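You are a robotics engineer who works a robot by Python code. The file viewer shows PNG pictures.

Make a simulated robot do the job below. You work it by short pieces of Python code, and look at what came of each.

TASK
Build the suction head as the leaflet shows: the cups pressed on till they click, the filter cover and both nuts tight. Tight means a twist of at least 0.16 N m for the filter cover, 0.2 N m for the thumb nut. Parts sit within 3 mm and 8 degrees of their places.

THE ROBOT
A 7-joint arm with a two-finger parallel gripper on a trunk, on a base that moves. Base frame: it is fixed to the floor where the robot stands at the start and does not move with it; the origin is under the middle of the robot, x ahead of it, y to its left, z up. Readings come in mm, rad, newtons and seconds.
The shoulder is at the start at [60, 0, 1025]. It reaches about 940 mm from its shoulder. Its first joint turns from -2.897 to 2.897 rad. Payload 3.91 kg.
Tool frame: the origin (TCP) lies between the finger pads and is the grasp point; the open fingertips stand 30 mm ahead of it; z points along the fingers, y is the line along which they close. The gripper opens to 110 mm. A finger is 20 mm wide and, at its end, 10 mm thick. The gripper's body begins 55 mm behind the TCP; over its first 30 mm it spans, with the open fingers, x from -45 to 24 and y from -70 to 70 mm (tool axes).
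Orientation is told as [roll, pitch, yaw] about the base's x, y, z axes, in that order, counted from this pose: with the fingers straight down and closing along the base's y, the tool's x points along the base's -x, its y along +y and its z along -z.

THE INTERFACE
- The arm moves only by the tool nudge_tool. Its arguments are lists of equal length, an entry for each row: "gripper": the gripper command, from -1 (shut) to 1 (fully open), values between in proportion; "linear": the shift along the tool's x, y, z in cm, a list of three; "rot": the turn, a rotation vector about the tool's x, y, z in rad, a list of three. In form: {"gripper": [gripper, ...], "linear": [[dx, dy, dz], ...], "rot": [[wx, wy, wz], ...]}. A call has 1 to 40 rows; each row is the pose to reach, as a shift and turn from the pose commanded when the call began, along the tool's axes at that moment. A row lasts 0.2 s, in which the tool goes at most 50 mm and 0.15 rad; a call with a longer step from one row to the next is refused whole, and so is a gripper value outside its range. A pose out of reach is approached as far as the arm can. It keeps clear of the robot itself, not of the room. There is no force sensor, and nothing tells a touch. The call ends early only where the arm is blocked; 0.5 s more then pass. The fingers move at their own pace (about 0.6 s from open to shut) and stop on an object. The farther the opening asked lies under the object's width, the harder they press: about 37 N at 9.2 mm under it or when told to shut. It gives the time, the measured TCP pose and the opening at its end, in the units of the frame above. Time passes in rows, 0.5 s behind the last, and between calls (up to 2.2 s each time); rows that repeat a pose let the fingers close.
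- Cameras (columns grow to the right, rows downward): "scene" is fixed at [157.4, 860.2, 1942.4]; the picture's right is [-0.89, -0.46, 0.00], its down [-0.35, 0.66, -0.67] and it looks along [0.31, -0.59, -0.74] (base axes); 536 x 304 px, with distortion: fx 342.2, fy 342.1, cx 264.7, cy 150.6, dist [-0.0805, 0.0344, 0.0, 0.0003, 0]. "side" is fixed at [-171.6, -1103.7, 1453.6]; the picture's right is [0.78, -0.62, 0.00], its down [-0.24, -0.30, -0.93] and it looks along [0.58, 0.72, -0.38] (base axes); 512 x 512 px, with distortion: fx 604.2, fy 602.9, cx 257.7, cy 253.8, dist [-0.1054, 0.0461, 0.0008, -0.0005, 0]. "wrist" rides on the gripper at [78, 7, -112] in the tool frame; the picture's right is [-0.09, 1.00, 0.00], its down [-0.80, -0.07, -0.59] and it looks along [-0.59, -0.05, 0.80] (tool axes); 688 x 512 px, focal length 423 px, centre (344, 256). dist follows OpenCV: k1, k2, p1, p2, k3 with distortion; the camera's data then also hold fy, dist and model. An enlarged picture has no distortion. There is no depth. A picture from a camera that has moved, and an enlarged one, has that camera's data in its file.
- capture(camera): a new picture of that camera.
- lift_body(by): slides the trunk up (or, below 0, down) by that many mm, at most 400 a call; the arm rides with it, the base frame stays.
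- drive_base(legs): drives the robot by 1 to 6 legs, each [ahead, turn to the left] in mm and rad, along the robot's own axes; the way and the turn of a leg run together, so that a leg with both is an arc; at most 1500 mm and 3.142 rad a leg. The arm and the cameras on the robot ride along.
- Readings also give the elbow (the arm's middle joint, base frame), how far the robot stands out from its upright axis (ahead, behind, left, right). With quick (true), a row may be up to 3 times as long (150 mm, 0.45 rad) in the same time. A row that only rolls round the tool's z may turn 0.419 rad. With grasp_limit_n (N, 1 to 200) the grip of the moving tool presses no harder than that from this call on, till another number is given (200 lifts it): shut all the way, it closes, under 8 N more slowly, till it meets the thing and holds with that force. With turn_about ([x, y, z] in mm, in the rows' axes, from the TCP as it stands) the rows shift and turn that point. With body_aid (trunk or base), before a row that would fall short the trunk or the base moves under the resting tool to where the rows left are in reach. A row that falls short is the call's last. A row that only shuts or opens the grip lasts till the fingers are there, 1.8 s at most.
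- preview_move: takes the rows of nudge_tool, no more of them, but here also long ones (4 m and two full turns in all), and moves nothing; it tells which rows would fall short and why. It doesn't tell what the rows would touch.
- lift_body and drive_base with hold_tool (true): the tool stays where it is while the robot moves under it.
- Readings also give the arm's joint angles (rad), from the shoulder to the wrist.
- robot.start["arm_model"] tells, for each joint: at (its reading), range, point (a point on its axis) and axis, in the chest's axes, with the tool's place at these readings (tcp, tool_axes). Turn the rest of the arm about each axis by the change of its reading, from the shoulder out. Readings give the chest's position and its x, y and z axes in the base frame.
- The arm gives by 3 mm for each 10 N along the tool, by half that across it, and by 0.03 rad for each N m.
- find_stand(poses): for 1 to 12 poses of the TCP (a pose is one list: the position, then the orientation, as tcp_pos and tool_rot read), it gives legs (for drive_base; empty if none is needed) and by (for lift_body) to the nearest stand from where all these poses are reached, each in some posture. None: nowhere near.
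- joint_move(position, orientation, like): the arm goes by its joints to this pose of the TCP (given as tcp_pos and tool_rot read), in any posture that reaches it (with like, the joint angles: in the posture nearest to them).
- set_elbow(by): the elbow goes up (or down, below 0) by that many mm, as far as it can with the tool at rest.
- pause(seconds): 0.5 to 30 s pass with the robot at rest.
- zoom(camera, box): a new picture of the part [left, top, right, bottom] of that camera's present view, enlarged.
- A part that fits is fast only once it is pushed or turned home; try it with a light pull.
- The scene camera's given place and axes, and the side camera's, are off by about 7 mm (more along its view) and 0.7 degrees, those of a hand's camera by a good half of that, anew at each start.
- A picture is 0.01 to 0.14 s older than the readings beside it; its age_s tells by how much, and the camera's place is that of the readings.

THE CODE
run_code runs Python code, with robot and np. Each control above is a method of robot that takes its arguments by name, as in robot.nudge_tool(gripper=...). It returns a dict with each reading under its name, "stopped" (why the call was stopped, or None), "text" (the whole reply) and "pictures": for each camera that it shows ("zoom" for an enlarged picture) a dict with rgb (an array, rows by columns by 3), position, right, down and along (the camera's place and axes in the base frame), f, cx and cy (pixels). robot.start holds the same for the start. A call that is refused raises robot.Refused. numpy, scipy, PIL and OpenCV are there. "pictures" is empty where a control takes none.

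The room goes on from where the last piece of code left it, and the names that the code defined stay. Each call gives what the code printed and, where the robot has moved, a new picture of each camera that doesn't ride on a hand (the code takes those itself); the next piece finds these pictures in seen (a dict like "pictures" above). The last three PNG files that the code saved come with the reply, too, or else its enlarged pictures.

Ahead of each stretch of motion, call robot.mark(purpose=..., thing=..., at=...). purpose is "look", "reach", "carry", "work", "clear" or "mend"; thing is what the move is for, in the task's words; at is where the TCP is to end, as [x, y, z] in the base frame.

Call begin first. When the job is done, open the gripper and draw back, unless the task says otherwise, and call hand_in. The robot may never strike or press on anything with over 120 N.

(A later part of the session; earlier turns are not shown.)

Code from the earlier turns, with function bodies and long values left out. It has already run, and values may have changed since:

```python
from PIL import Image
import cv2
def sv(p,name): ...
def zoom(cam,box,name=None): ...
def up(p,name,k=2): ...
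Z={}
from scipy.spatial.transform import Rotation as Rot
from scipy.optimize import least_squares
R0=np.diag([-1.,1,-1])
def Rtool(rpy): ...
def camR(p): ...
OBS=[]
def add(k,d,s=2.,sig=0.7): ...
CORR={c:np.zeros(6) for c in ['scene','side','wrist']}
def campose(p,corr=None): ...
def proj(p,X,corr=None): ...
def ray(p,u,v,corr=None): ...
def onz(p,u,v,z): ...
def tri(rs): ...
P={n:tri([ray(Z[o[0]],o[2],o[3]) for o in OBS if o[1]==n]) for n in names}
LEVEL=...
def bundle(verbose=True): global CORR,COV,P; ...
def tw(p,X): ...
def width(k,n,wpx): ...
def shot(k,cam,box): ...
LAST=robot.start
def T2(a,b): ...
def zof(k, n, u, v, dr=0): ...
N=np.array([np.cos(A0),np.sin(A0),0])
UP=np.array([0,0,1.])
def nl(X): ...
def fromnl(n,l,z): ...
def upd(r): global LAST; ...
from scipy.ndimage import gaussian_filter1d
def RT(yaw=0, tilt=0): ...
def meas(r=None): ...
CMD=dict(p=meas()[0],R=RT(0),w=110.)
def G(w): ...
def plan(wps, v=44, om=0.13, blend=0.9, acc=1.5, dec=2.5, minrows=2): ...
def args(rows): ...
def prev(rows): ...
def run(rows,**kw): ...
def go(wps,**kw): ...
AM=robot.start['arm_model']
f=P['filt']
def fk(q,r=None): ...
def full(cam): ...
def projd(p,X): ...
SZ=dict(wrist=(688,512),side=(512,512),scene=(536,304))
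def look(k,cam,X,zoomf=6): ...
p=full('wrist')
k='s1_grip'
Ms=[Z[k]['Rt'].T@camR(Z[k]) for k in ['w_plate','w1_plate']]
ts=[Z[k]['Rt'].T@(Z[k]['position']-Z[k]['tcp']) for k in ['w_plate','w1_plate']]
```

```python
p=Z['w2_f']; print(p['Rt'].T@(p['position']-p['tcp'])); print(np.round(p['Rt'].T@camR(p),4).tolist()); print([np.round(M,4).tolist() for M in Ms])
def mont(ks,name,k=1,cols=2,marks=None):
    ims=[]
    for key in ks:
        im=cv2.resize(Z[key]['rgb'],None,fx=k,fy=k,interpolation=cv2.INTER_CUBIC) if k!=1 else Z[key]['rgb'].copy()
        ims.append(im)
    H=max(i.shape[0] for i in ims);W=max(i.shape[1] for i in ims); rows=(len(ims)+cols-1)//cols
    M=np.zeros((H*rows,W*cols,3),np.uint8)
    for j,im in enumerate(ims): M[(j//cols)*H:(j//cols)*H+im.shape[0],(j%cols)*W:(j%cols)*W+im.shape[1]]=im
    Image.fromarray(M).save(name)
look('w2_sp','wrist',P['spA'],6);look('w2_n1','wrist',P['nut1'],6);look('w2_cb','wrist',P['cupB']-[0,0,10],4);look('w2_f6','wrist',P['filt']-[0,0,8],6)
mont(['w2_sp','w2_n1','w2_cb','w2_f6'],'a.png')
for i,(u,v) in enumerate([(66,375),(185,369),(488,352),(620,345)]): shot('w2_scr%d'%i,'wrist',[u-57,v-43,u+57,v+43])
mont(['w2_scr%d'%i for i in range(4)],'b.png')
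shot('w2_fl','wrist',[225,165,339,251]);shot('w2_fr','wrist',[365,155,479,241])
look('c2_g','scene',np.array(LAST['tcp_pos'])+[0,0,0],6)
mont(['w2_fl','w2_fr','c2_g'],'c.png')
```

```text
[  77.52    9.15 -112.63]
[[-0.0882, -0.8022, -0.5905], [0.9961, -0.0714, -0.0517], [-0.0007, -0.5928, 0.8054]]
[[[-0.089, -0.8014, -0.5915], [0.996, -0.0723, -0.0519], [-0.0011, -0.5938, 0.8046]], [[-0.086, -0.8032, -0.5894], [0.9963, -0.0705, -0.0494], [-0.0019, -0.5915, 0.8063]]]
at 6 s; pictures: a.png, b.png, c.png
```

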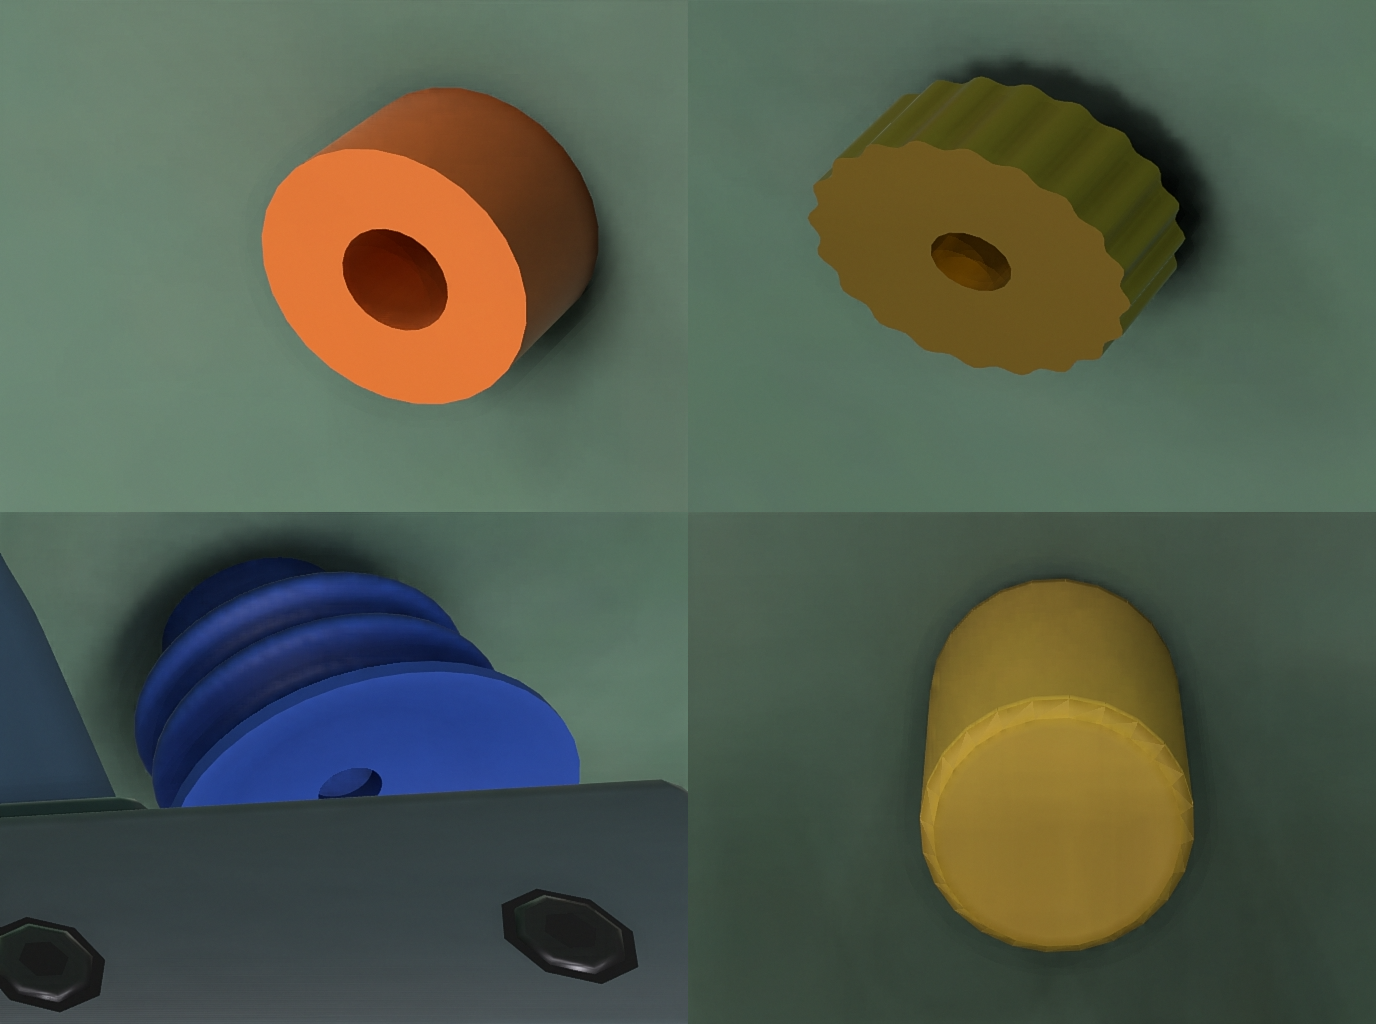

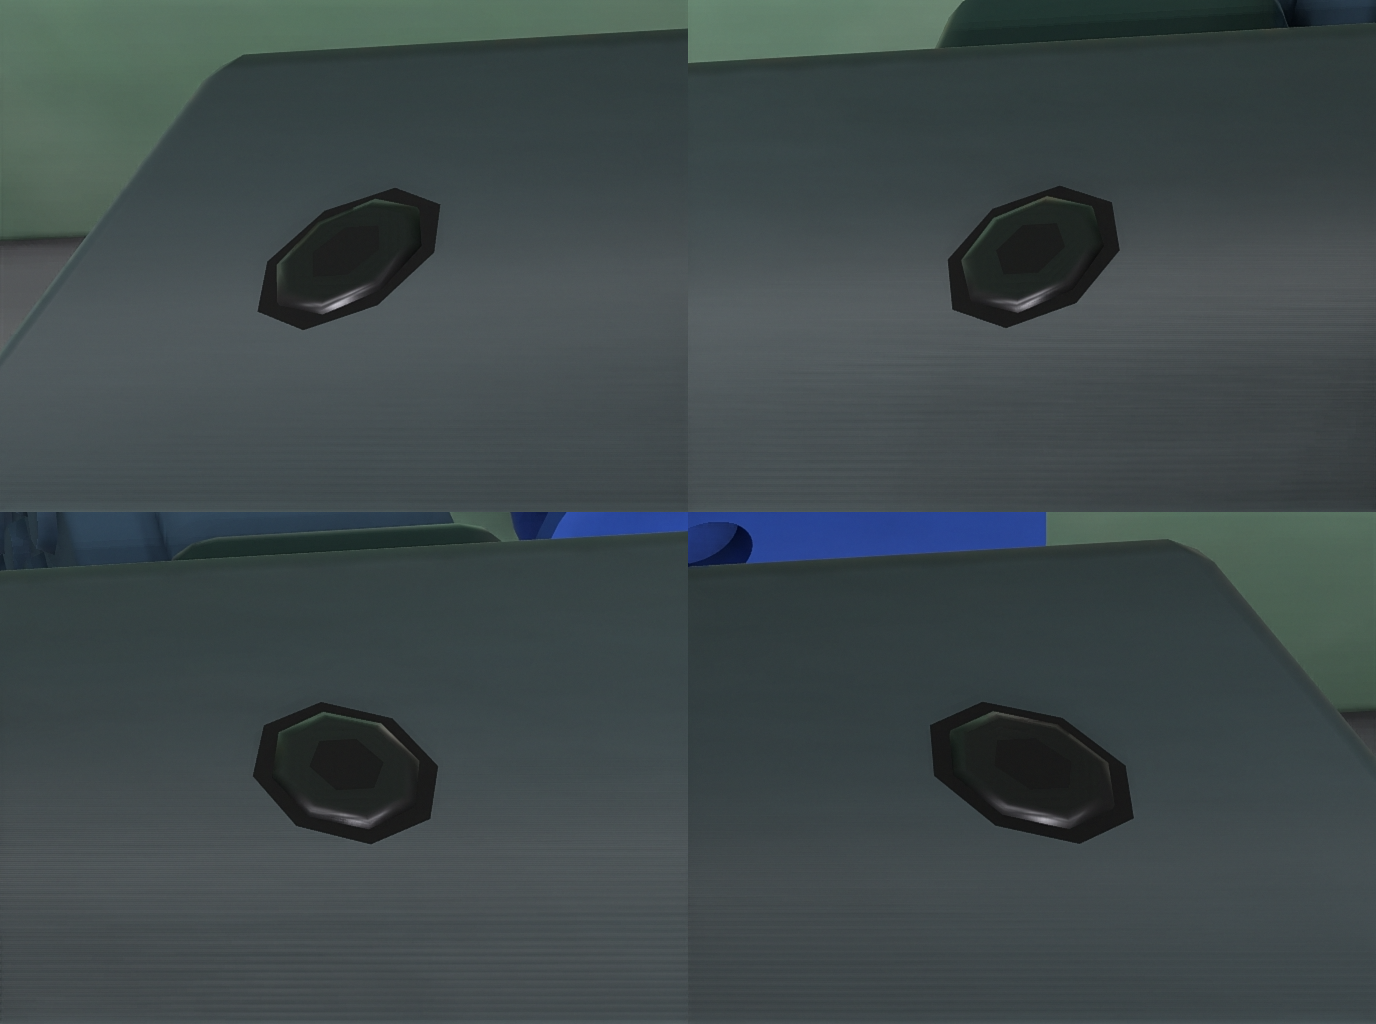

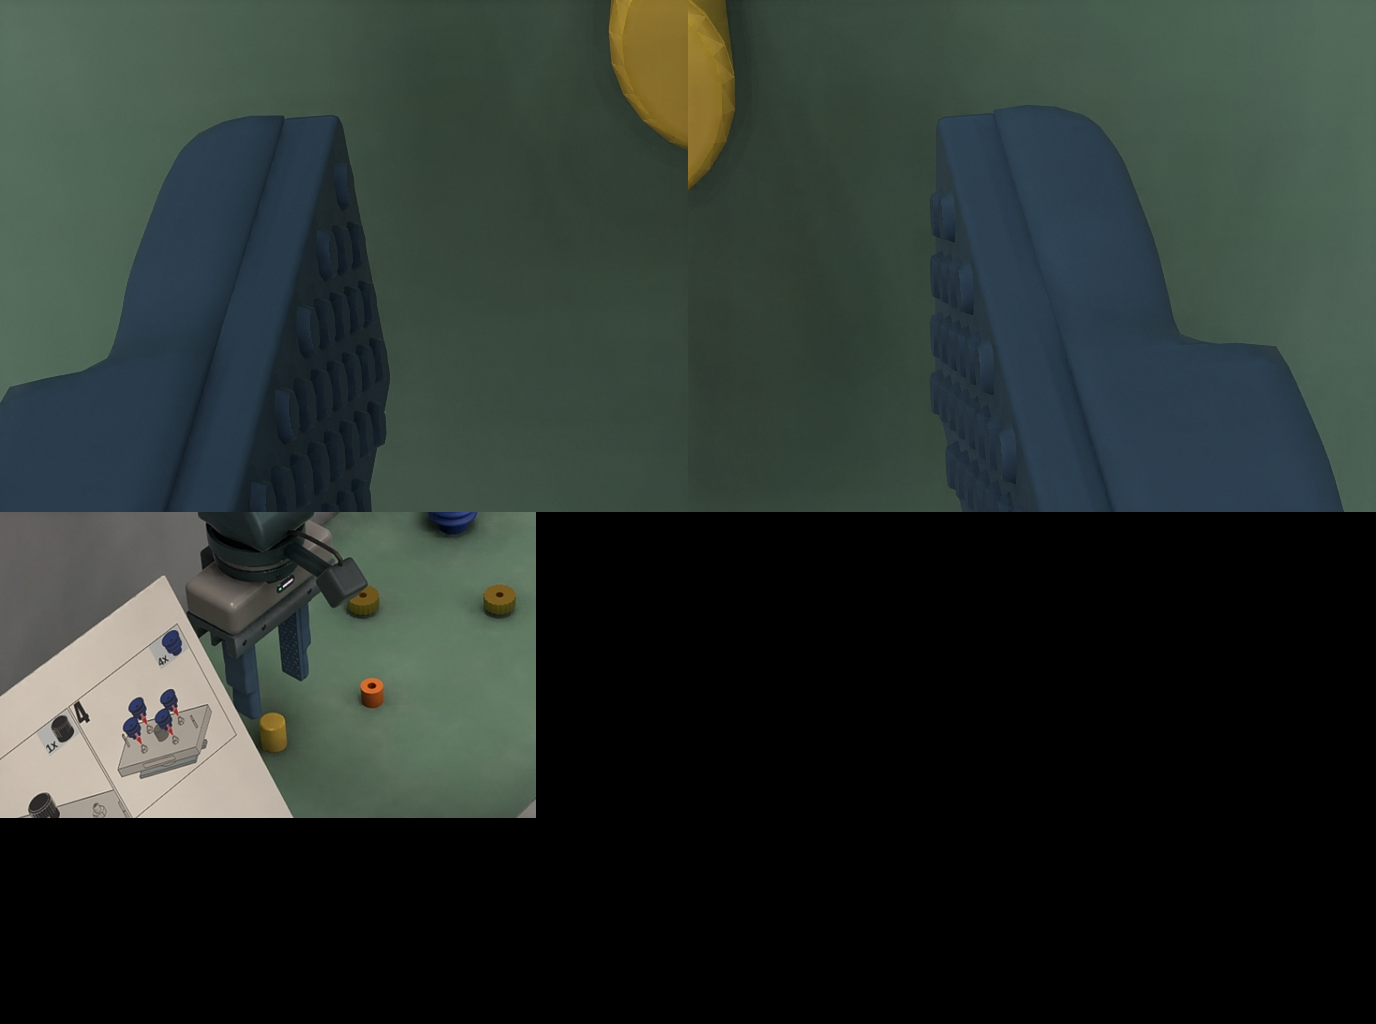

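```python
np.set_printoptions(precision=4)
for k,Rc in [('w_plate',R0),('w1_plate',RT(0)),('w2_f',RT(0))]:
    p=Z[k]; print(k,p['position'],'tcp',p['tcp'],'\n',Rc.T@camR(p), Rc.T@(p['position']-p['tcp']))
print(RT(0).T@(Z['w2_f']['position']-CMD['p']))
print(fk(LAST['joint angles']))
print([ (full('wrist')['position']) for i in range(3)])
np.set_printoptions(precision=2)
```

```text
w_plate [ 131.7 -262.7 1306.4] tcp [ 210.4 -269.9 1194.4] 
 [[-0.089  -0.8008 -0.5923]
 [ 0.996  -0.0717 -0.0527]
 [-0.0002 -0.5946  0.804 ]] [  78.7    7.2 -112. ]
w1_plate [ 213.8 -293.3 1306.2] tcp [ 287.9 -312.6 1194.7] 
 [[-0.0862 -0.802  -0.591 ]
 [ 0.9963 -0.0706 -0.0495]
 [-0.002  -0.5931  0.8051]] [  76.3148    6.2727 -111.5   ]
w2_f [ 747.   -64.8 1017.4] tcp [821.6 -86.9 904.6] 
 [[-0.0884 -0.8034 -0.5889]
 [ 0.9961 -0.0727 -0.0503]
 [-0.0025 -0.591   0.8066]] [  77.2888    8.945  -112.8   ]
[  77.5244    6.7722 -112.4   ]
(array([[ 186.272 ,  -21.022 ,  864.294 ],
       [ 186.288 ,  -21.022 , 1024.294 ],
       [ 273.6459,  -21.5059, 1097.545 ],
       [ 501.3445,  -29.4724, 1239.8431],
       [ 616.7489,  -45.9207, 1220.2079],
       [ 823.0103,  -85.9213, 1108.4792],
       [ 822.7668,  -85.7245, 1038.4799],
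       [ 822.2868,  -85.3474,  903.4813]]), array([[-0.9849,  0.1728, -0.0035],
       [ 0.1728,  0.985 ,  0.0029],
       [ 0.004 ,  0.0023, -1.    ]]))
[array([ 747. ,  -64.8, 1017.4]), array([ 747. ,  -64.8, 1017.4]), array([ 747. ,  -64.8, 1017.4])]
at 6 s; pictures: none, as the robot has not moved
```

```python
from scipy.ndimage import map_coordinates, gaussian_filter
MN_R=Rot.from_matrix(np.array([Z[k]['Rt'].T@camR(Z[k]) for k in ['w_plate','w1_plate','w2_f']])).mean().as_matrix(); MN_t=np.array([77.7,7.0,-112.1])
STOP={}
def regstop(sid,r,wp):
    p,R=meas(r); Rc=camR(wp)@MN_R.T; pc=np.array(wp['position'])-Rc@MN_t
    Rm=Rot.from_matrix(np.array([R,Rc])).mean().as_matrix()
    STOP[sid]=dict(p=(p+pc)/2,R=Rm,w=r['gripper_width'],tcp=p,pc=pc)
for sid,k in [(0,'w_plate'),(1,'w1_plate'),(2,'w2_f')]:
    p=Z[k]; regstop(sid,dict(tcp_pos=p['tcp'],tool_rot=Rot.from_matrix(p['Rt']@R0).as_euler('xyz'),gripper_width=p.get('w',110.1)),p)
for k in Z: Z[k]['sid']=int(k[1]) if k[1].isdigit() else 0
SID=2
V={'scene':CORR['scene'].copy(),'side':CORR['side'].copy(),'wrist':np.zeros(6),'scr':np.array([24.,-66,29,52]),'fing':np.array([10.,0.8,29.5])}
for n in P: V[n]=np.array(P[n])
def stoppose(sid,V_=None):
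    V_=V_ or V; s=STOP[sid]; d=V_.get(('s',sid))
    if d is None: return s['p'],s['R']
    return s['p']+d[:3],Rot.from_rotvec(d[3:]).as_matrix()@s['R']
def mount(V_=None):
    c=(V_ or V)['wrist']; return MN_t+MN_R@c[:3],MN_R@Rot.from_rotvec(c[3:]).as_matrix()
def campose(p,V_=None):
    V_=V_ or V
    if p['cam']=='wrist':
        t,Rm=mount(V_); sp,sR=stoppose(p['sid'],V_); return sp+sR@t,sR@Rm
    c=V_[p['cam']]
    if 'R' not in p: p['R']=camR(p)
    R=p['R']; return np.array(p['position'])+R@c[:3], R@Rot.from_rotvec(c[3:]).as_matrix()
def point(n,sid,V_=None):
    V_=V_ or V
    if isinstance(n,str): return V_[n]
    sp,sR=stoppose(sid,V_)
    if n[0]=='scr':
        x,z,a,b=V_['scr']; X=np.array([x,[-b,-a,a,b][n[1]],z])
    elif n[0]=='fing':
        x,o,z=V_['fing']; X=np.array([x*n[1],n[2]*(STOP[sid]['w']/2+o),z])
    else: X=V_[n]
    return sp+sR@X
_shot=shot
def shot(k,cam,box):
    p=_shot(k,cam,box); p['sid']=SID; return p
def full(cam):
    z=robot.capture(camera=cam); p=z['pictures'][cam]; p['cam']=cam; p['sid']=SID; return p
def newstop():
    global SID
    SID+=1; regstop(SID,LAST,full('wrist')); s=STOP[SID]; s['cmd']=(CMD['p'].copy(),CMD['R'].copy())
    print('stop',SID,'nl',nl(s['p']),'-cmd',nl(s['p']-CMD['p']),'tcp-cam',nl(s['tcp']-s['pc']),'rot-cmd',1000*nl(Rot.from_matrix(s['R']@CMD['R'].T).as_rotvec()))
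EXTRA=[]
def bundle(show=None,free=None):
    global COV
    cnt={}
    for o in OBS: cnt[o[1]]=cnt.get(o[1],0)+1
    obs=[o for o in OBS if cnt[o[1]]>1 or (not isinstance(o[1],str) and o[1][0] in('scr','fing')) or o[1] in sum(LEVEL,[])]
    keys=['scene','side','wrist','scr','fing']
    for o in obs:
        n=o[1]
        if (isinstance(n,str) or n[0]=='t') and n not in keys: keys.append(n)
        if Z[o[0]]['cam']=='wrist' or not isinstance(n,str):
            s=('s',Z[o[0]]['sid'])
            if s not in keys: keys.append(s); V.setdefault(s,np.zeros(6))
    idx={};i=0
    for k in keys: idx[k]=slice(i,i+len(V[k]));i+=len(V[k])
    terms=[]
    for k,n,u,v,s in obs:
        p=Z[k]; dep=[p['cam']]
        if p['cam']=='wrist' or not isinstance(n,str): dep.append(('s',p['sid']))
        dep.append(n if isinstance(n,str) or n[0]=='t' else n[0])
        terms.append((lambda W,p=p,n=n,u=u,v=v,s=s:(proj(p,point(n,p['sid'],W),W)-[u,v])/s,dep))
    for c in ['scene','side','wrist']:
        f=0.55 if c=='wrist' else 1
        terms.append((lambda W,c=c,f=f:W[c]/(np.array([4,4,7,.008,.008,.008])*f),[c]))
    terms.append((lambda W:(W['fing']-[10,0.8,29.8])/[0.2,0.5,0.3],['fing']))
    terms.append((lambda W:(W['scr']-[24,-66,29,52])/[0.4,10,10,10],['scr']))
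    for k in keys:
        if not isinstance(k,str) and k[0]=='s': terms.append((lambda W,k=k:W[k]/np.array([.7,.7,.7,.0012,.0012,.0012]),[k]))
    for Lv in LEVEL:
        Lv=[n for n in Lv if n in keys]
        if len(Lv)>1: terms.append((lambda W,Lv=Lv:(np.array([W[n][2] for n in Lv])-np.mean([W[n][2] for n in Lv]))/0.1,Lv))
    terms+=[t for t in EXTRA if all(d in keys for d in t[1])]
    for it in range(4):
        H=np.eye(i)*1e-6;g=np.zeros(i);res=[]
        for fn,dep in terms:
            r0=np.atleast_1d(fn(V));res.append(r0);cols=[];J=[]
            for d in dep:
                base=V[d]
                for j in range(len(base)):
                    e=1e-6 if (len(base)==6 and j>2) else 1e-3
                    x=base.copy();x[j]+=e;V[d]=x;J.append((np.atleast_1d(fn(V))-r0)/e);cols.append(idx[d].start+j)
                V[d]=base
            J=np.array(J).T; w=1/max(1,np.abs(r0).max()/3) if it>1 else 1
            H[np.ix_(cols,cols)]+=w*J.T@J;g[cols]+=w*J.T@r0
        dx=-np.linalg.solve(H,g)
        for k in keys: V[k]=V[k]+dx[idx[k]]
    COV=np.linalg.inv(H);sd=np.sqrt(np.diag(COV))
    for k in keys:
        if isinstance(k,str) and len(V[k])==3 and k!='fing': P[k]=V[k]
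        if show=='all' or (show and k in show):
            if len(V[k])==6: print(k,V[k][:3],V[k][3:]*1000,'sd',sd[idx[k]][:3],sd[idx[k]][3:]*1000)
            else: print(k,nl(V[k]) if isinstance(k,str) and k not in('scr','fing') else V[k],'sd',sd[idx[k]])
    print('rms',np.sqrt(np.mean(np.concatenate(res[:len(obs)])**2)))
    for o,e in zip(obs,res):
        if np.abs(e).max()>2.5: print('big',o[:2],e)
def basis(nrm):
    a=N-(N@nrm)*nrm;a/=np.linalg.norm(a);return a,np.cross(nrm,a)
def circ(k,X0,r0,nrm=UP,arcs=[(0,360)],search=12,fixr=False,draw=True,sm=1.0):
    p=Z[k]; im=gaussian_filter(p['rgb'].astype(float),(sm,sm,0)); a,b=basis(nrm); X=np.array(X0,float); r=r0
    th=np.radians(np.concatenate([np.arange(s,e,2.) for s,e in arcs])); D=np.outer(np.cos(th),a)+np.outer(np.sin(th),b); Tn=np.cross(nrm,D)
    for S in [search,max(search/2,3),2.5]:
        uv=proj(p,X+r*D); t=proj(p,X+r*D+0.01*Tn)-uv; t/=np.linalg.norm(t,axis=1)[:,None]; nn=np.c_[t[:,1],-t[:,0]]
        s=np.arange(-S,S+.01,0.25); pts=uv[:,None]+nn[:,None]*s[None,:,None]
        prof=np.stack([map_coordinates(im[...,c],[pts[...,1]-.5,pts[...,0]-.5],order=1,mode='nearest') for c in range(3)],-1)
        gm=np.linalg.norm(np.gradient(prof,axis=1),axis=2); gm=gaussian_filter1d(gm,2,axis=1); j=gm.argmax(1)
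        ok=(j>0)&(j<len(s)-1)&(uv[:,0]>2)&(uv[:,1]>2)&(uv[:,0]<im.shape[1]-2)&(uv[:,1]<im.shape[0]-2)
        E=uv+nn*s[j][:,None]
        def rs(x): return ((proj(p,X+x[0]*a+x[1]*b+(r+(0 if fixr else x[2]))*D)-E)*nn).sum(1)[ok]
        sol=least_squares(rs,np.zeros(3),loss='cauchy',f_scale=0.8); X=X+sol.x[0]*a+sol.x[1]*b; r=r+(0 if fixr else sol.x[2])
    inl=(np.abs(sol.fun)<1).sum()/len(th)
    if draw: ring(k,X,r,nrm,th=th)
    u,v=proj(p,X); print(k,'circle nl',nl(X),'r %.2f'%r,'uv %.1f %.1f'%(u,v),'inliers %.2f'%inl)
    return X,r,(u,v)
def ring(k,X,r,nrm=UP,col=(255,0,255),th=None):
    p=Z[k]; p.setdefault('ov',[]); a,b=basis(nrm); th=np.radians(np.arange(0,360,3.)) if th is None else th[::2]
    p['ov'].append((proj(p,np.asarray(X)+r*(np.outer(np.cos(th),a)+np.outer(np.sin(th),b))),col))
def mont(ks,name,k=1,cols=2):
    ims=[]
    for key in ks:
        kk=k[len(ims)] if isinstance(k,list) else k
        im=cv2.resize(Z[key]['rgb'],None,fx=kk,fy=kk,interpolation=cv2.INTER_CUBIC) if kk!=1 else Z[key]['rgb'].copy()
        for pts,col in Z[key].get('ov',[]):
            for u,v in pts*kk: cv2.circle(im,(int(round((u-.5)*8)),int(round((v-.5)*8))),7,col,-1,cv2.LINE_AA,3)
        ims.append(im)
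    H=max(i.shape[0] for i in ims);W=max(i.shape[1] for i in ims); cols=min(cols,len(ims)); rows=(len(ims)+cols-1)//cols
    M=np.zeros((H*rows,W*cols,3),np.uint8)
    for j,im in enumerate(ims): M[(j//cols)*H:(j//cols)*H+im.shape[0],(j%cols)*W:(j%cols)*W+im.shape[1]]=im
    Image.fromarray(M).save(name)
def ob(k,n,uv,sig=0.7,s=1.): OBS.append((k,n,uv[0]/s,uv[1]/s,sig))
for k,pts in [('s_grip',[(466,501),(420,482),(314,439),(273,422)]),('s1_grip',[(320,327),(273,301),(166,241),(125,218)]),('s2_f',[(549,233),(501,209),(389,150),(345,126)])]:
    for i,uv in enumerate(pts): ob(k,('scr',i),uv,0.8,2)
for i,uv in enumerate([(349.5,258.5),(345.5,256.5),(345.3,260.7),(344,260.5)]): ob('w2_scr%d'%i,('scr',i),uv,1.5)
ob('w2_fl',('fing',1,-1),(338,113),3); ob('w2_fr',('fing',1,1),(249,115),3)
ob('w_plate',('fing',1,1),(440,29),2,2);ob('w_plate',('fing',-1,1),(408,266),2,2);ob('w_frame',('fing',1,-1),(197,67),2,2);ob('w_frame',('fing',-1,-1),(285,329),2,2)
for k,a_,b_ in [('s_grip',(358,822),(439,807)),('s1_grip',(216,726),(320,711)),('s2_f',(428,491),(491,480))]:
    ob(k,('fing',1,1),a_,1.2,2);ob(k,('fing',-1,1),b_,1.2,2)
X,r,uv=circ('w2_sp',onz(Z['w2_sp'],395,280,P['spA'][2]),3.5);ob('w2_sp','spA',uv,1.)
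circ('w2_sp',X,9)
X,r,uv=circ('w2_n1',onz(Z['w2_n1'],283,262,P['nut1'][2]),3.4);ob('w2_n1','nut1',uv,1.)
X,r,uv=circ('w2_f6',onz(Z['w2_f6'],369,320,P['filt'][2]),8.9,arcs=[(100,260)],search=5)
ob('w2_f6','filt',(369,321),2.)
ob('s2_f','filt',(506,619),0.7,2);ob('s2_f','spA',(602,799),0.5,2)
bundle('all')
mont(['w2_sp','w2_n1','w2_cb','w2_f6'],'a.png')
```

```text
w2_sp circle nl [796.37 -25.24 839.61] r 3.51 uv 395.3 280.3 inliers 1.00
w2_sp circle nl [796.37 -25.24 839.61] r 8.84 uv 395.3 280.3 inliers 0.99
w2_n1 circle nl [ 871.42 -106.11  838.46] r 3.28 uv 283.2 262.1 inliers 1.00
w2_f6 circle nl [825.73  59.34 848.79] r 8.87 uv 369.4 323.4 inliers 0.89
scene [-0.    3.64  1.06] [-5.67  0.44  1.02] sd [2.52 2.65 2.86] [1.7  1.64 1.47]
side [-2.7  -2.36 -2.76] [-2.27 -1.18  2.08] sd [1.33 1.06 1.83] [0.82 1.03 0.78]
wrist [-0.57 -1.5   0.51] [-1.89 -1.31 -4.76] sd [0.09 0.27 0.48] [1.17 0.91 0.55]
scr [ 23.28 -64.72  25.24  46.04] sd [0.19 0.39 0.12 0.21]
fing [ 9.89  0.88 29.78] sd [0.1  0.14 0.3 ]
sL [515.31 176.85 923.71] sd [0.75 0.95 0.71]
sLb [515.08 177.27 884.39] sd [0.76 0.94 0.73]
sR [515.44 -66.92 923.74] sd [0.63 0.66 0.7 ]
sRb [515.14 -66.97 884.39] sd [0.64 0.67 0.73]
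nNL [479.09 111.3  902.14] sd [0.72 0.91 0.69]
nFL [551.07 111.37 902.13] sd [0.74 0.88 0.69]
nNR [479.22  -0.73 902.13] sd [0.58 0.68 0.69]
nFR [551.34  -0.62 902.14] sd [0.7  0.82 0.69]
sock [515.01  55.31 894.09] sd [0.66 0.79 0.78]
('s', 0) [ 0.61  0.21 -0.31] [0.98 0.28 0.72] sd [0.52 0.54 0.48] [0.94 0.85 0.92]
hL [ 585.35 -192.74  847.92] sd [0.67 0.62 0.75]
hR [ 585.28 -436.57  847.94] sd [0.71 0.79 0.75]
fNL [ 505.69 -174.89  847.9 ] sd [0.6  0.59 0.75]
fFL [ 664.52 -174.75  847.91] sd [0.77 0.68 0.75]
fNR [ 505.76 -454.67  847.87] sd [0.66 0.79 0.75]
fFR [ 664.71 -454.62  847.92] sd [0.77 0.82 0.75]
filt [826.04  58.58 845.47] sd [0.71 0.63 0.8 ]
spA [796.87 -27.5  836.15] sd [0.67 0.62 0.73]
nut1 [ 873.48 -109.54  835.29] sd [0.75 0.74 0.79]
nut2 [ 784.26 -178.75  835.28] sd [0.89 0.84 0.8 ]
cupR [ 883.4  -243.02  859.63] sd [1.04 0.89 0.75]
cover [ 763.29 -392.1   850.24] sd [1.06 0.93 0.93]
spB [397.4  538.15 836.16] sd [0.98 1.32 0.74]
cupL1 [552.14 452.35 859.63] sd [0.94 1.19 0.75]
cupL2 [379.64 295.39 859.64] sd [0.8  1.08 0.75]
('s', 1) [-0.65 -0.54  0.08] [-0.7   0.17 -0.87] sd [0.48 0.53 0.46] [0.9  0.86 0.88]
('s', 2) [0.13 0.21 0.24] [0.05 0.14 0.17] sd [0.64 0.6  0.59] [1.08 1.12 1.11]
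rms 0.3593713112612879
at 6 s; pictures: a.png
```

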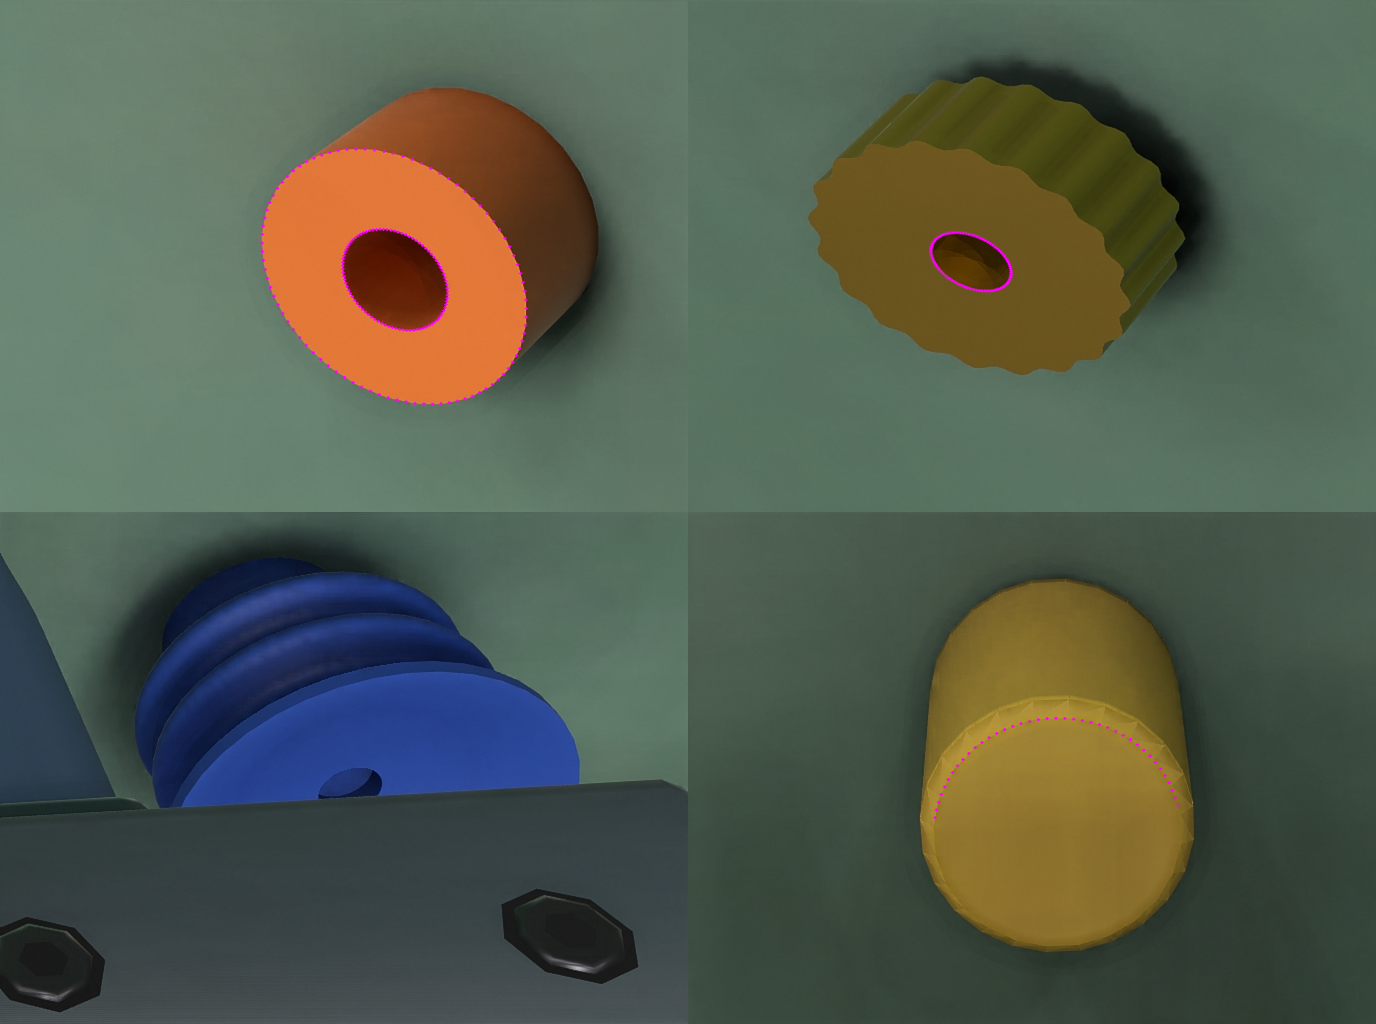

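```python
def aim(p):
    # commanded position that brings the true TCP to p, from the last fitted stop
    s=STOP[SID]; return np.asarray(p,float)+(s['cmd'][0]-stoppose(SID)[0])
STOP[2]['cmd']=(CMD['p'].copy(),CMD['R'].copy())
print('true-cmd',nl(stoppose(2)[0]-CMD['p']))
ZB=820.8
P['cupB']=onz(Z['s_parts'],139.5/2,105/2,P['cupR'][2])
X,r_,uv=circ('w2_cb',P['cupB'],25,arcs=[(100,260)],search=8); print(nl(P['cupB']))
def hold(n=1,w=None): return [(CMD['p'],CMD['R'],CMD['w'] if w is None else w)]*n
def grip(rows,w=0,n=1): return rows+[(rows[-1][0],rows[-1][1],w)]*n
t=aim([P['filt'][0],P['filt'][1],863.5])
robot.mark(purpose='reach',thing='filter',at=[float(x) for x in t])
rows=plan([(t+[0,0,18],None,34),(t,None,30)],v=18,blend=0.4)
r=run(grip(rows),grasp_limit_n=20)
newstop()
look('w3_f','wrist',P['filt']-[0,0,8],4);look('s3_f','side',P['filt']+[0,0,30],6)
mont(['w3_f','s3_f'],'a.png')
```

```text
true-cmd [-0.05 -0.91  0.11]
w2_cb circle nl [909.45 165.61 859.63] r 25.10 uv 369.9 310.8 inliers 0.94
[909.17 165.46 859.63]
t 8.3 tcp [823.9 -83.  864.3] nl [825.9   59.89 864.3 ] rot [0.0, 0.004, -0.173] w 18.8 stop None
   q [-0.169, 0.929, -0.168, 1.213, 0.159, 1.018, -0.019] elbow [512.5, -29.8, 1219.2] chest [127.2, -10.5, 1024.2]
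   err nl [-0.19  0.39  0.91] rot(mrad, base) [ 0.69  3.94 -0.21]
stop 3 nl [825.91  59.59 863.59] -cmd [-0.18  0.1   0.21] tcp-cam [-0.02  0.59  1.41] rot-cmd [-0.53  3.41  0.1 ]
at 8 s; pictures: scene, side, a.png
```

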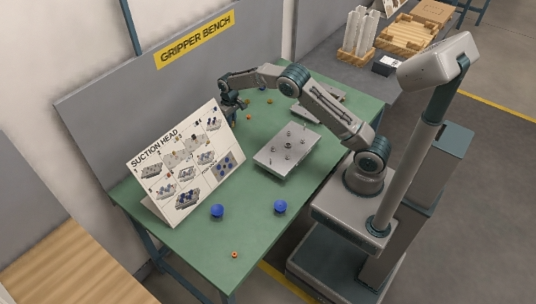

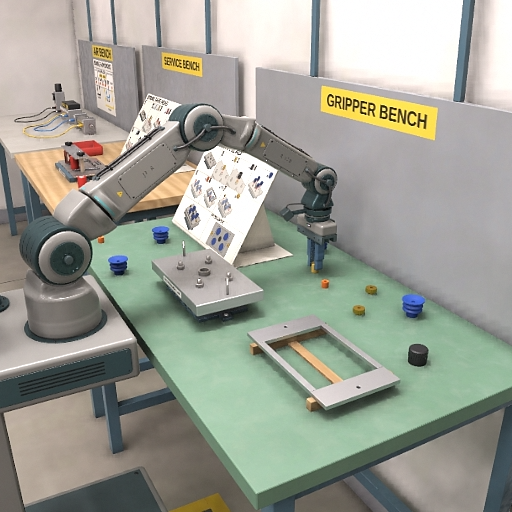

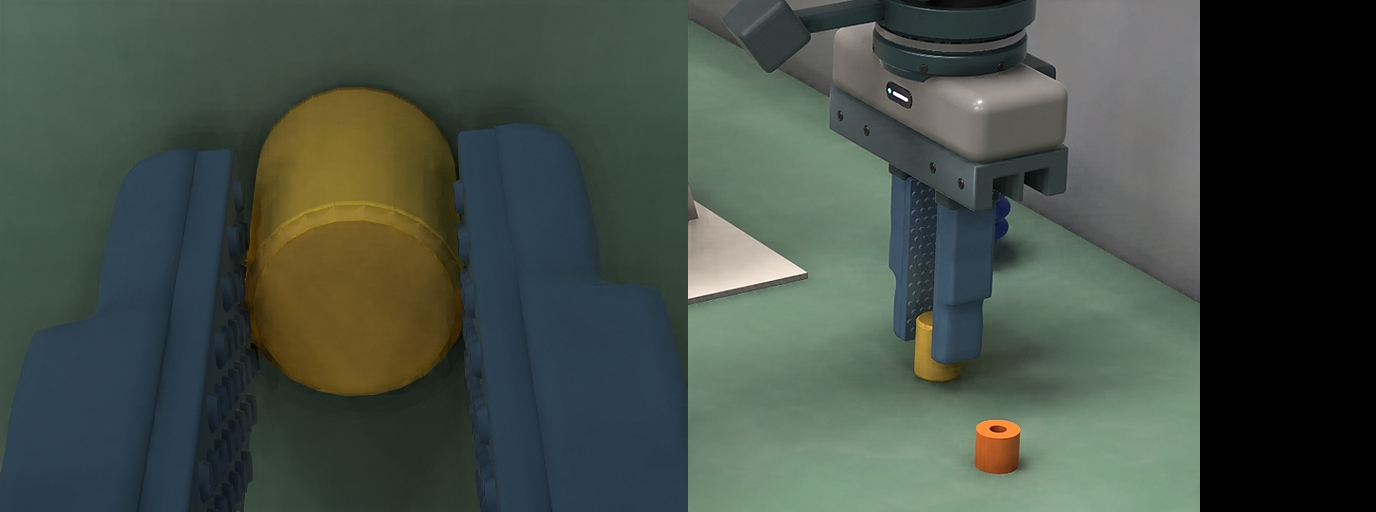

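```python
def screws(k,show=False):
    # dark screw heads on the gripper's face, in a fixed camera
    p=Z[k]; g=p['rgb'].astype(float)
    for i in range(4):
        u,v=proj(p,point(('scr',i),p['sid']))
        o,R=campose(p); X=point(('scr',i),p['sid']); sR=stoppose(p['sid'])[1]
        if (o-X)@sR[:,0]/np.linalg.norm(o-X)<0.25: continue
        rad=int(round(4.5*p['f']/np.linalg.norm(X-o)))
        if not(rad+3<u<g.shape[1]-rad-3 and rad+3<v<g.shape[0]-rad-3): continue
        c=np.array([u,v])
        for it in range(3):
            x0,y0=int(c[0])-rad,int(c[1])-rad; w=g[y0:y0+2*rad+1,x0:x0+2*rad+1,1]; yy,xx=np.mgrid[y0:y0+2*rad+1,x0:x0+2*rad+1]+.5
            m=np.hypot(xx-c[0],yy-c[1])<rad*0.9; bg=np.percentile(w[m],65); d=np.clip(bg*0.85-w,0,bg*0.25)*m
            if d.sum()<=0: break
            c=np.array([(d*xx).sum(),(d*yy).sum()])/d.sum()
        else:
            print('  screw',i,c-[u,v]); ob(k,('scr',i),c,0.6); p.setdefault('ov',[]).append((c[None],(255,255,0)))
screws('s3_f')
look('w3_sp','wrist',P['spA'],6); X,r_,uv=circ('w3_sp',P['spA'],3.55,search=25); ob('w3_sp','spA',uv,1.)
look('w3_n1','wrist',P['nut1'],6); mont(['w3_sp','w3_n1','s3_f'],'a.png')
bundle([('s',3),('s',2),'wrist','spA'])
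print('true-cmd',nl(stoppose(3)[0]-CMD['p']))
t=np.array([P['sock'][0],P['sock'][1],947.])
robot.mark(purpose='carry',thing='filter',at=[float(t[0]),float(t[1]),928])
p0=CMD['p']
r=go([(p0+[0,0,45],None,None,30),(fromnl(740,57,975),None,None),(fromnl(560,55.5,975),None,None),(t,None,None,25)])
newstop()
up(full('wrist'),'b.png',1.5)
look('w4_f','wrist',P['sock']+[0,0,15],4);look('s4_f','side',P['sock']+[0,0,55],6);look('c4_f','scene',P['sock']+[0,0,30],6)
mont(['w4_f','s4_f','c4_f'],'c.png')
```

```text
screw 0 [-0.82  1.22]
  screw 1 [-0.7  1.1]
  screw 2 [-0.42  1.12]
  screw 3 [-0.27  1.12]
w3_sp circle nl [797.55 -27.55 836.15] r 3.58 uv 348.6 267.4 inliers 1.00
wrist [-0.58 -1.51  0.53] [-2.01 -1.27 -4.74] sd [0.09 0.26 0.44] [1.09 0.89 0.54]
spA [797.1  -27.38 836.25] sd [0.5  0.48 0.61]
('s', 2) [0.35 0.3  0.37] [0.   0.07 0.31] sd [0.47 0.46 0.46] [1.05 1.1  1.09]
('s', 3) [-0.29 -0.06 -0.24] [ 0.23  0.15 -0.41] sd [0.48 0.46 0.47] [1.07 1.15 1.09]
rms 0.3542004199860989
true-cmd [-0.45 -0.02 -0.03]
t 11.2 tcp [516.9 -36.7 946.1] nl [515.51  52.72 946.1 ] rot [0.002, 0.0, -0.172] w 18.8 stop None
   q [-0.333, 0.115, -0.215, 2.344, 0.042, 0.686, 0.086] elbow [268.2, -18.4, 1397.5] chest [127.1, -10.6, 1026.7]
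   err nl [ 0.4  -2.64 -0.9 ] rot(mrad, base) [ 1.97 -0.34  0.79]
stop 4 nl [515.96  52.8  946.67] -cmd [ 0.85 -2.56 -0.33] tcp-cam [-0.9  -0.16 -1.14] rot-cmd [ 0.36 -0.87  0.6 ]
at 11 s; pictures: scene, side, a.png, b.png, c.png
```

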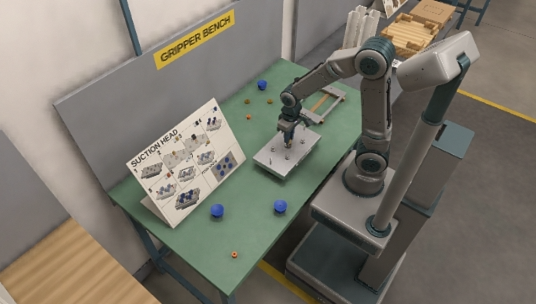

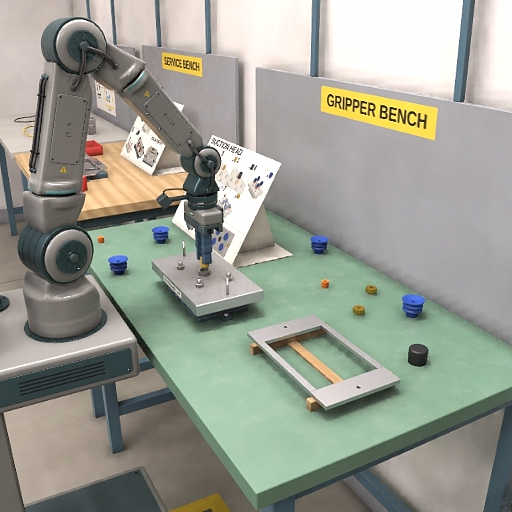

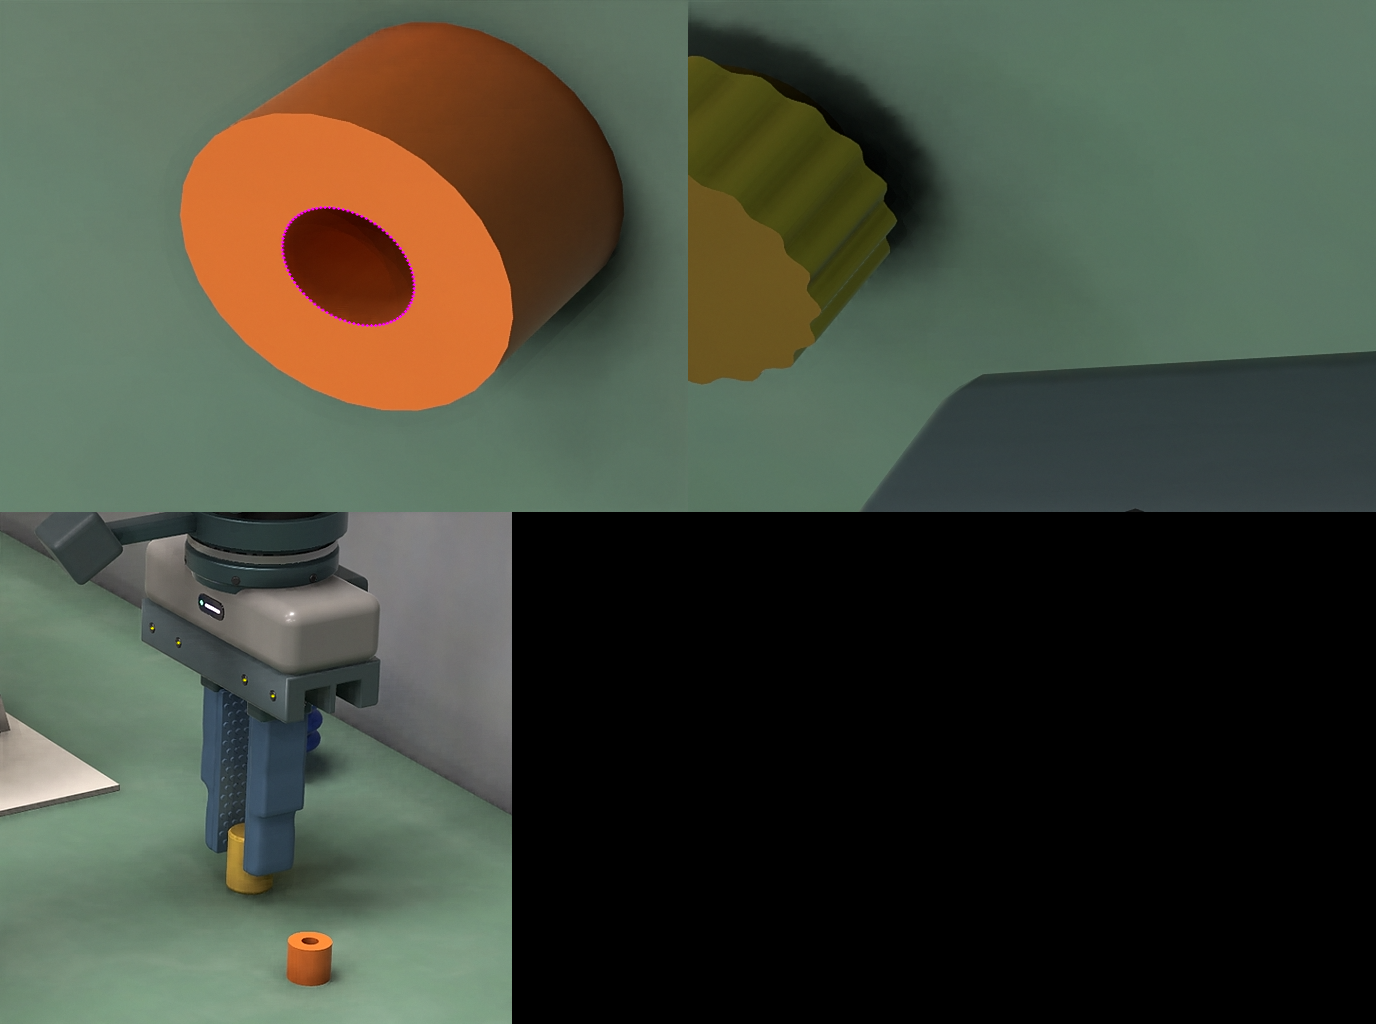

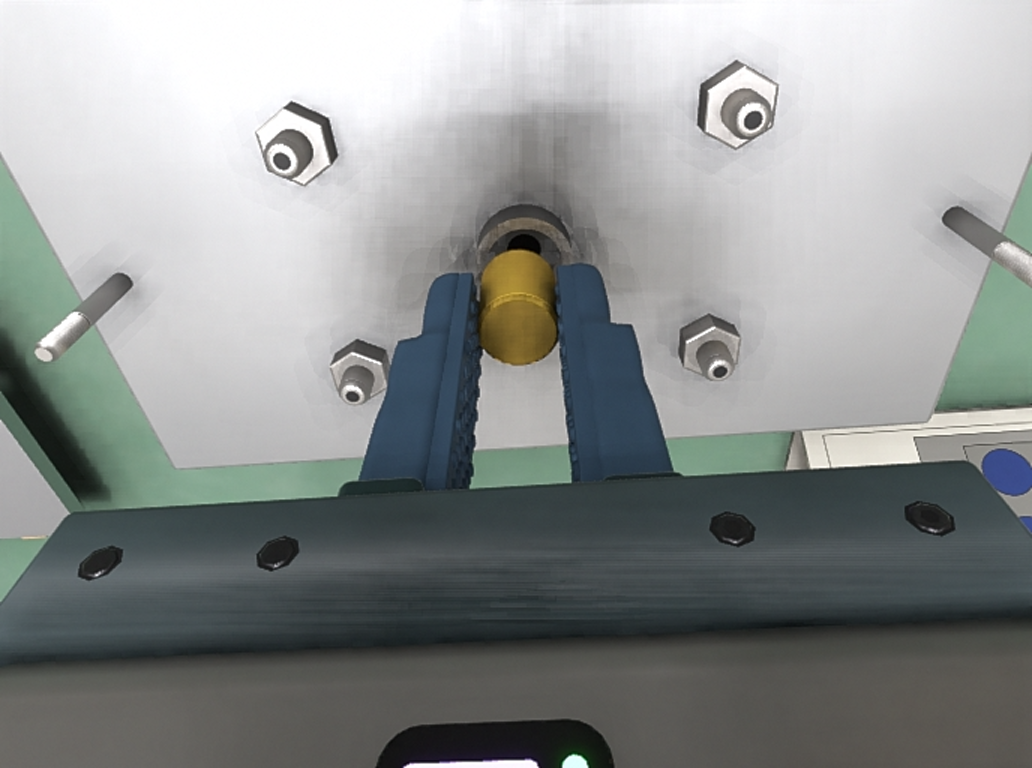

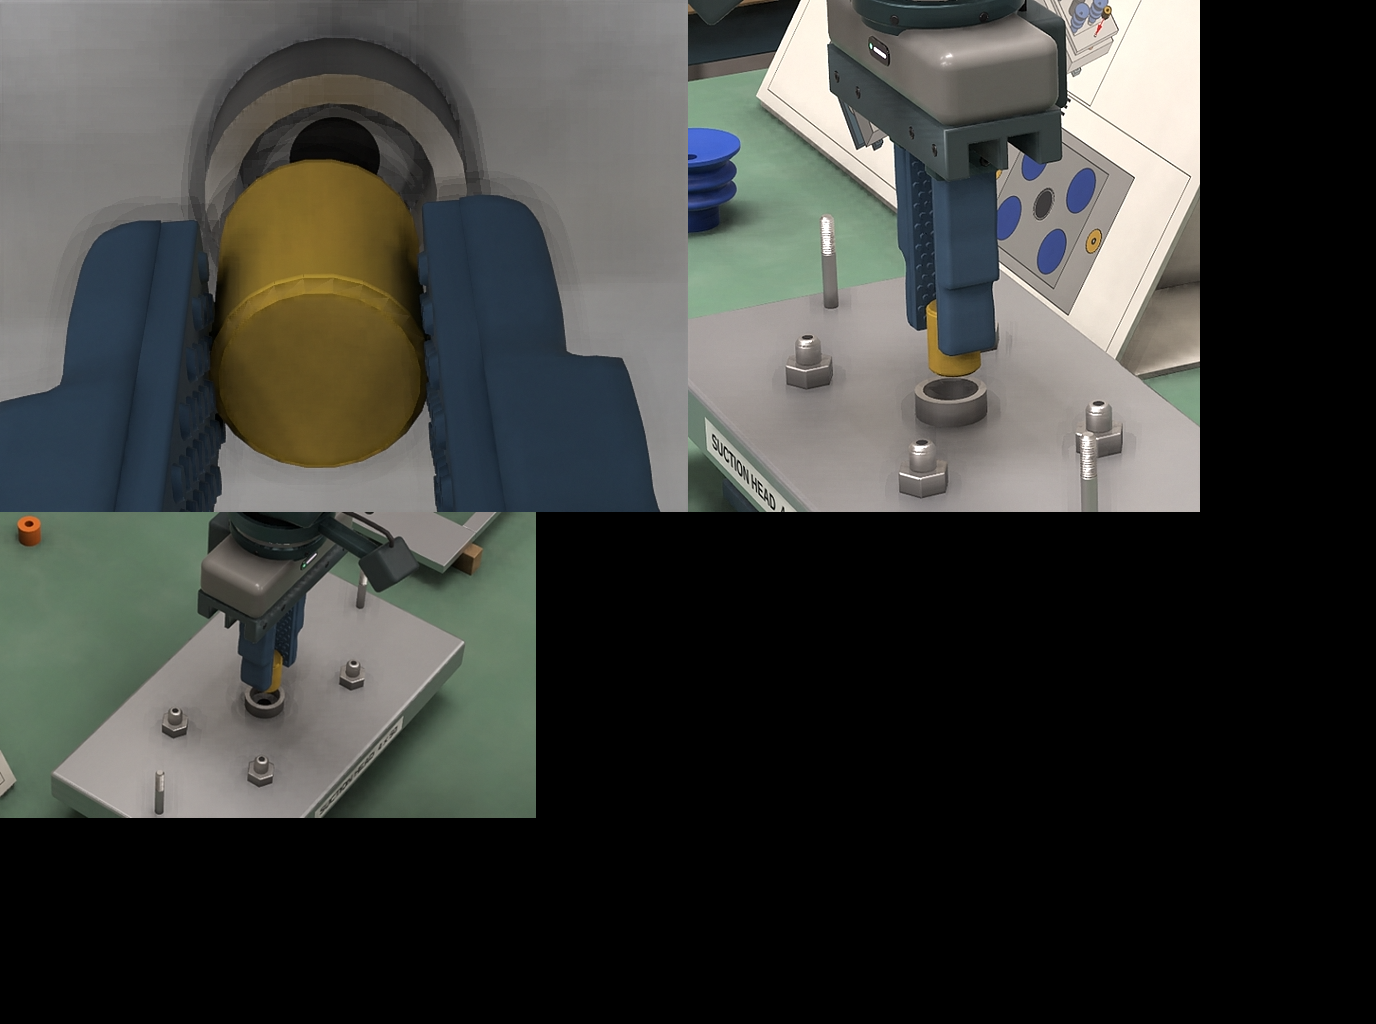

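```python
def darkblob(k,X,rad_mm,win=45):
    p=Z[k]; g=gaussian_filter(p['rgb'].astype(float).mean(2),1.5); u,v=proj(p,X); o,R=campose(p)
    rp=rad_mm*p['f']/((X-o)@R[:,2]); d=gaussian_filter(g,rp*0.6)-gaussian_filter(g,rp*1.2)
    yy,xx=np.mgrid[:g.shape[0],:g.shape[1]]+.5; d[np.hypot(xx-u,yy-v)>win]=1e9
    j=np.unravel_index(d.argmin(),d.shape); return xx[j],yy[j]
def nipples(ns=['nNR','nNL','nFR','nFL'],win=50):
    ks=[]
    for n in ns:
        k='w%d_%s'%(SID,n); look(k,'wrist',P[n],6); u,v=darkblob(k,P[n],2,win)
        X,r,uv=circ(k,onz(Z[k],u,v,P[n][2]),2.0,search=8); ks.append(k)
        if abs(r-2.0)<0.3: ob(k,n,uv,0.6)
        else: print('  rejected',n)
    return ks
ks=nipples()
look('w4_sR','wrist',P['sR']-[0,0,8],6); look('w4_so','wrist',P['sock']+[0,0,8],6)
mont(ks,'a.png'); mont(['w4_sR','w4_so'],'b.png')
screws('s4_f')
for n,uv in dict(nNL=(119.5,338),nNR=(233.5,442.5),nFR=(410,404)).items():
    u,v=darkblob('s4_f',P[n],2,6); X,r,uv=circ('s4_f',onz(Z['s4_f'],u,v,P[n][2]),2,search=3,fixr=True,sm=0.6); ob('s4_f',n,uv,0.4)
X,r,uv=circ('s4_f',P['sock'],13.6,search=3,arcs=[(0,360)],sm=0.6)
mont(['s4_f'],'c.png',2)
```

```text
w4_nNR circle nl [480.28  -1.54 902.2 ] r 2.18 uv 335.5 273.5 inliers 1.00
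w4_nNL circle nl [480.21 110.61 902.21] r 2.18 uv 328.2 276.0 inliers 1.00
w4_nFR circle nl [552.43  -1.53 902.21] r 2.18 uv 334.5 266.9 inliers 1.00
w4_nFL circle nl [552.28 110.62 902.2 ] r 2.18 uv 331.2 268.7 inliers 1.00
  screw 0 [-0.67 -0.06]
  screw 1 [-0.51 -0.24]
  screw 2 [-0.36 -0.08]
  screw 3 [-2.53  0.26]
s4_f circle nl [479.39 110.94 902.21] r 2.00 uv 119.5 337.5 inliers 1.00
s4_f circle nl [479.36  -1.14 902.2 ] r 2.00 uv 233.9 442.7 inliers 0.88
s4_f circle nl [551.46  -1.01 902.21] r 2.00 uv 410.5 403.6 inliers 1.00
s4_f circle nl [515.43  55.   894.16] r 13.72 uv 262.6 389.0 inliers 0.84
at 11 s; pictures: a.png, b.png, c.png
```

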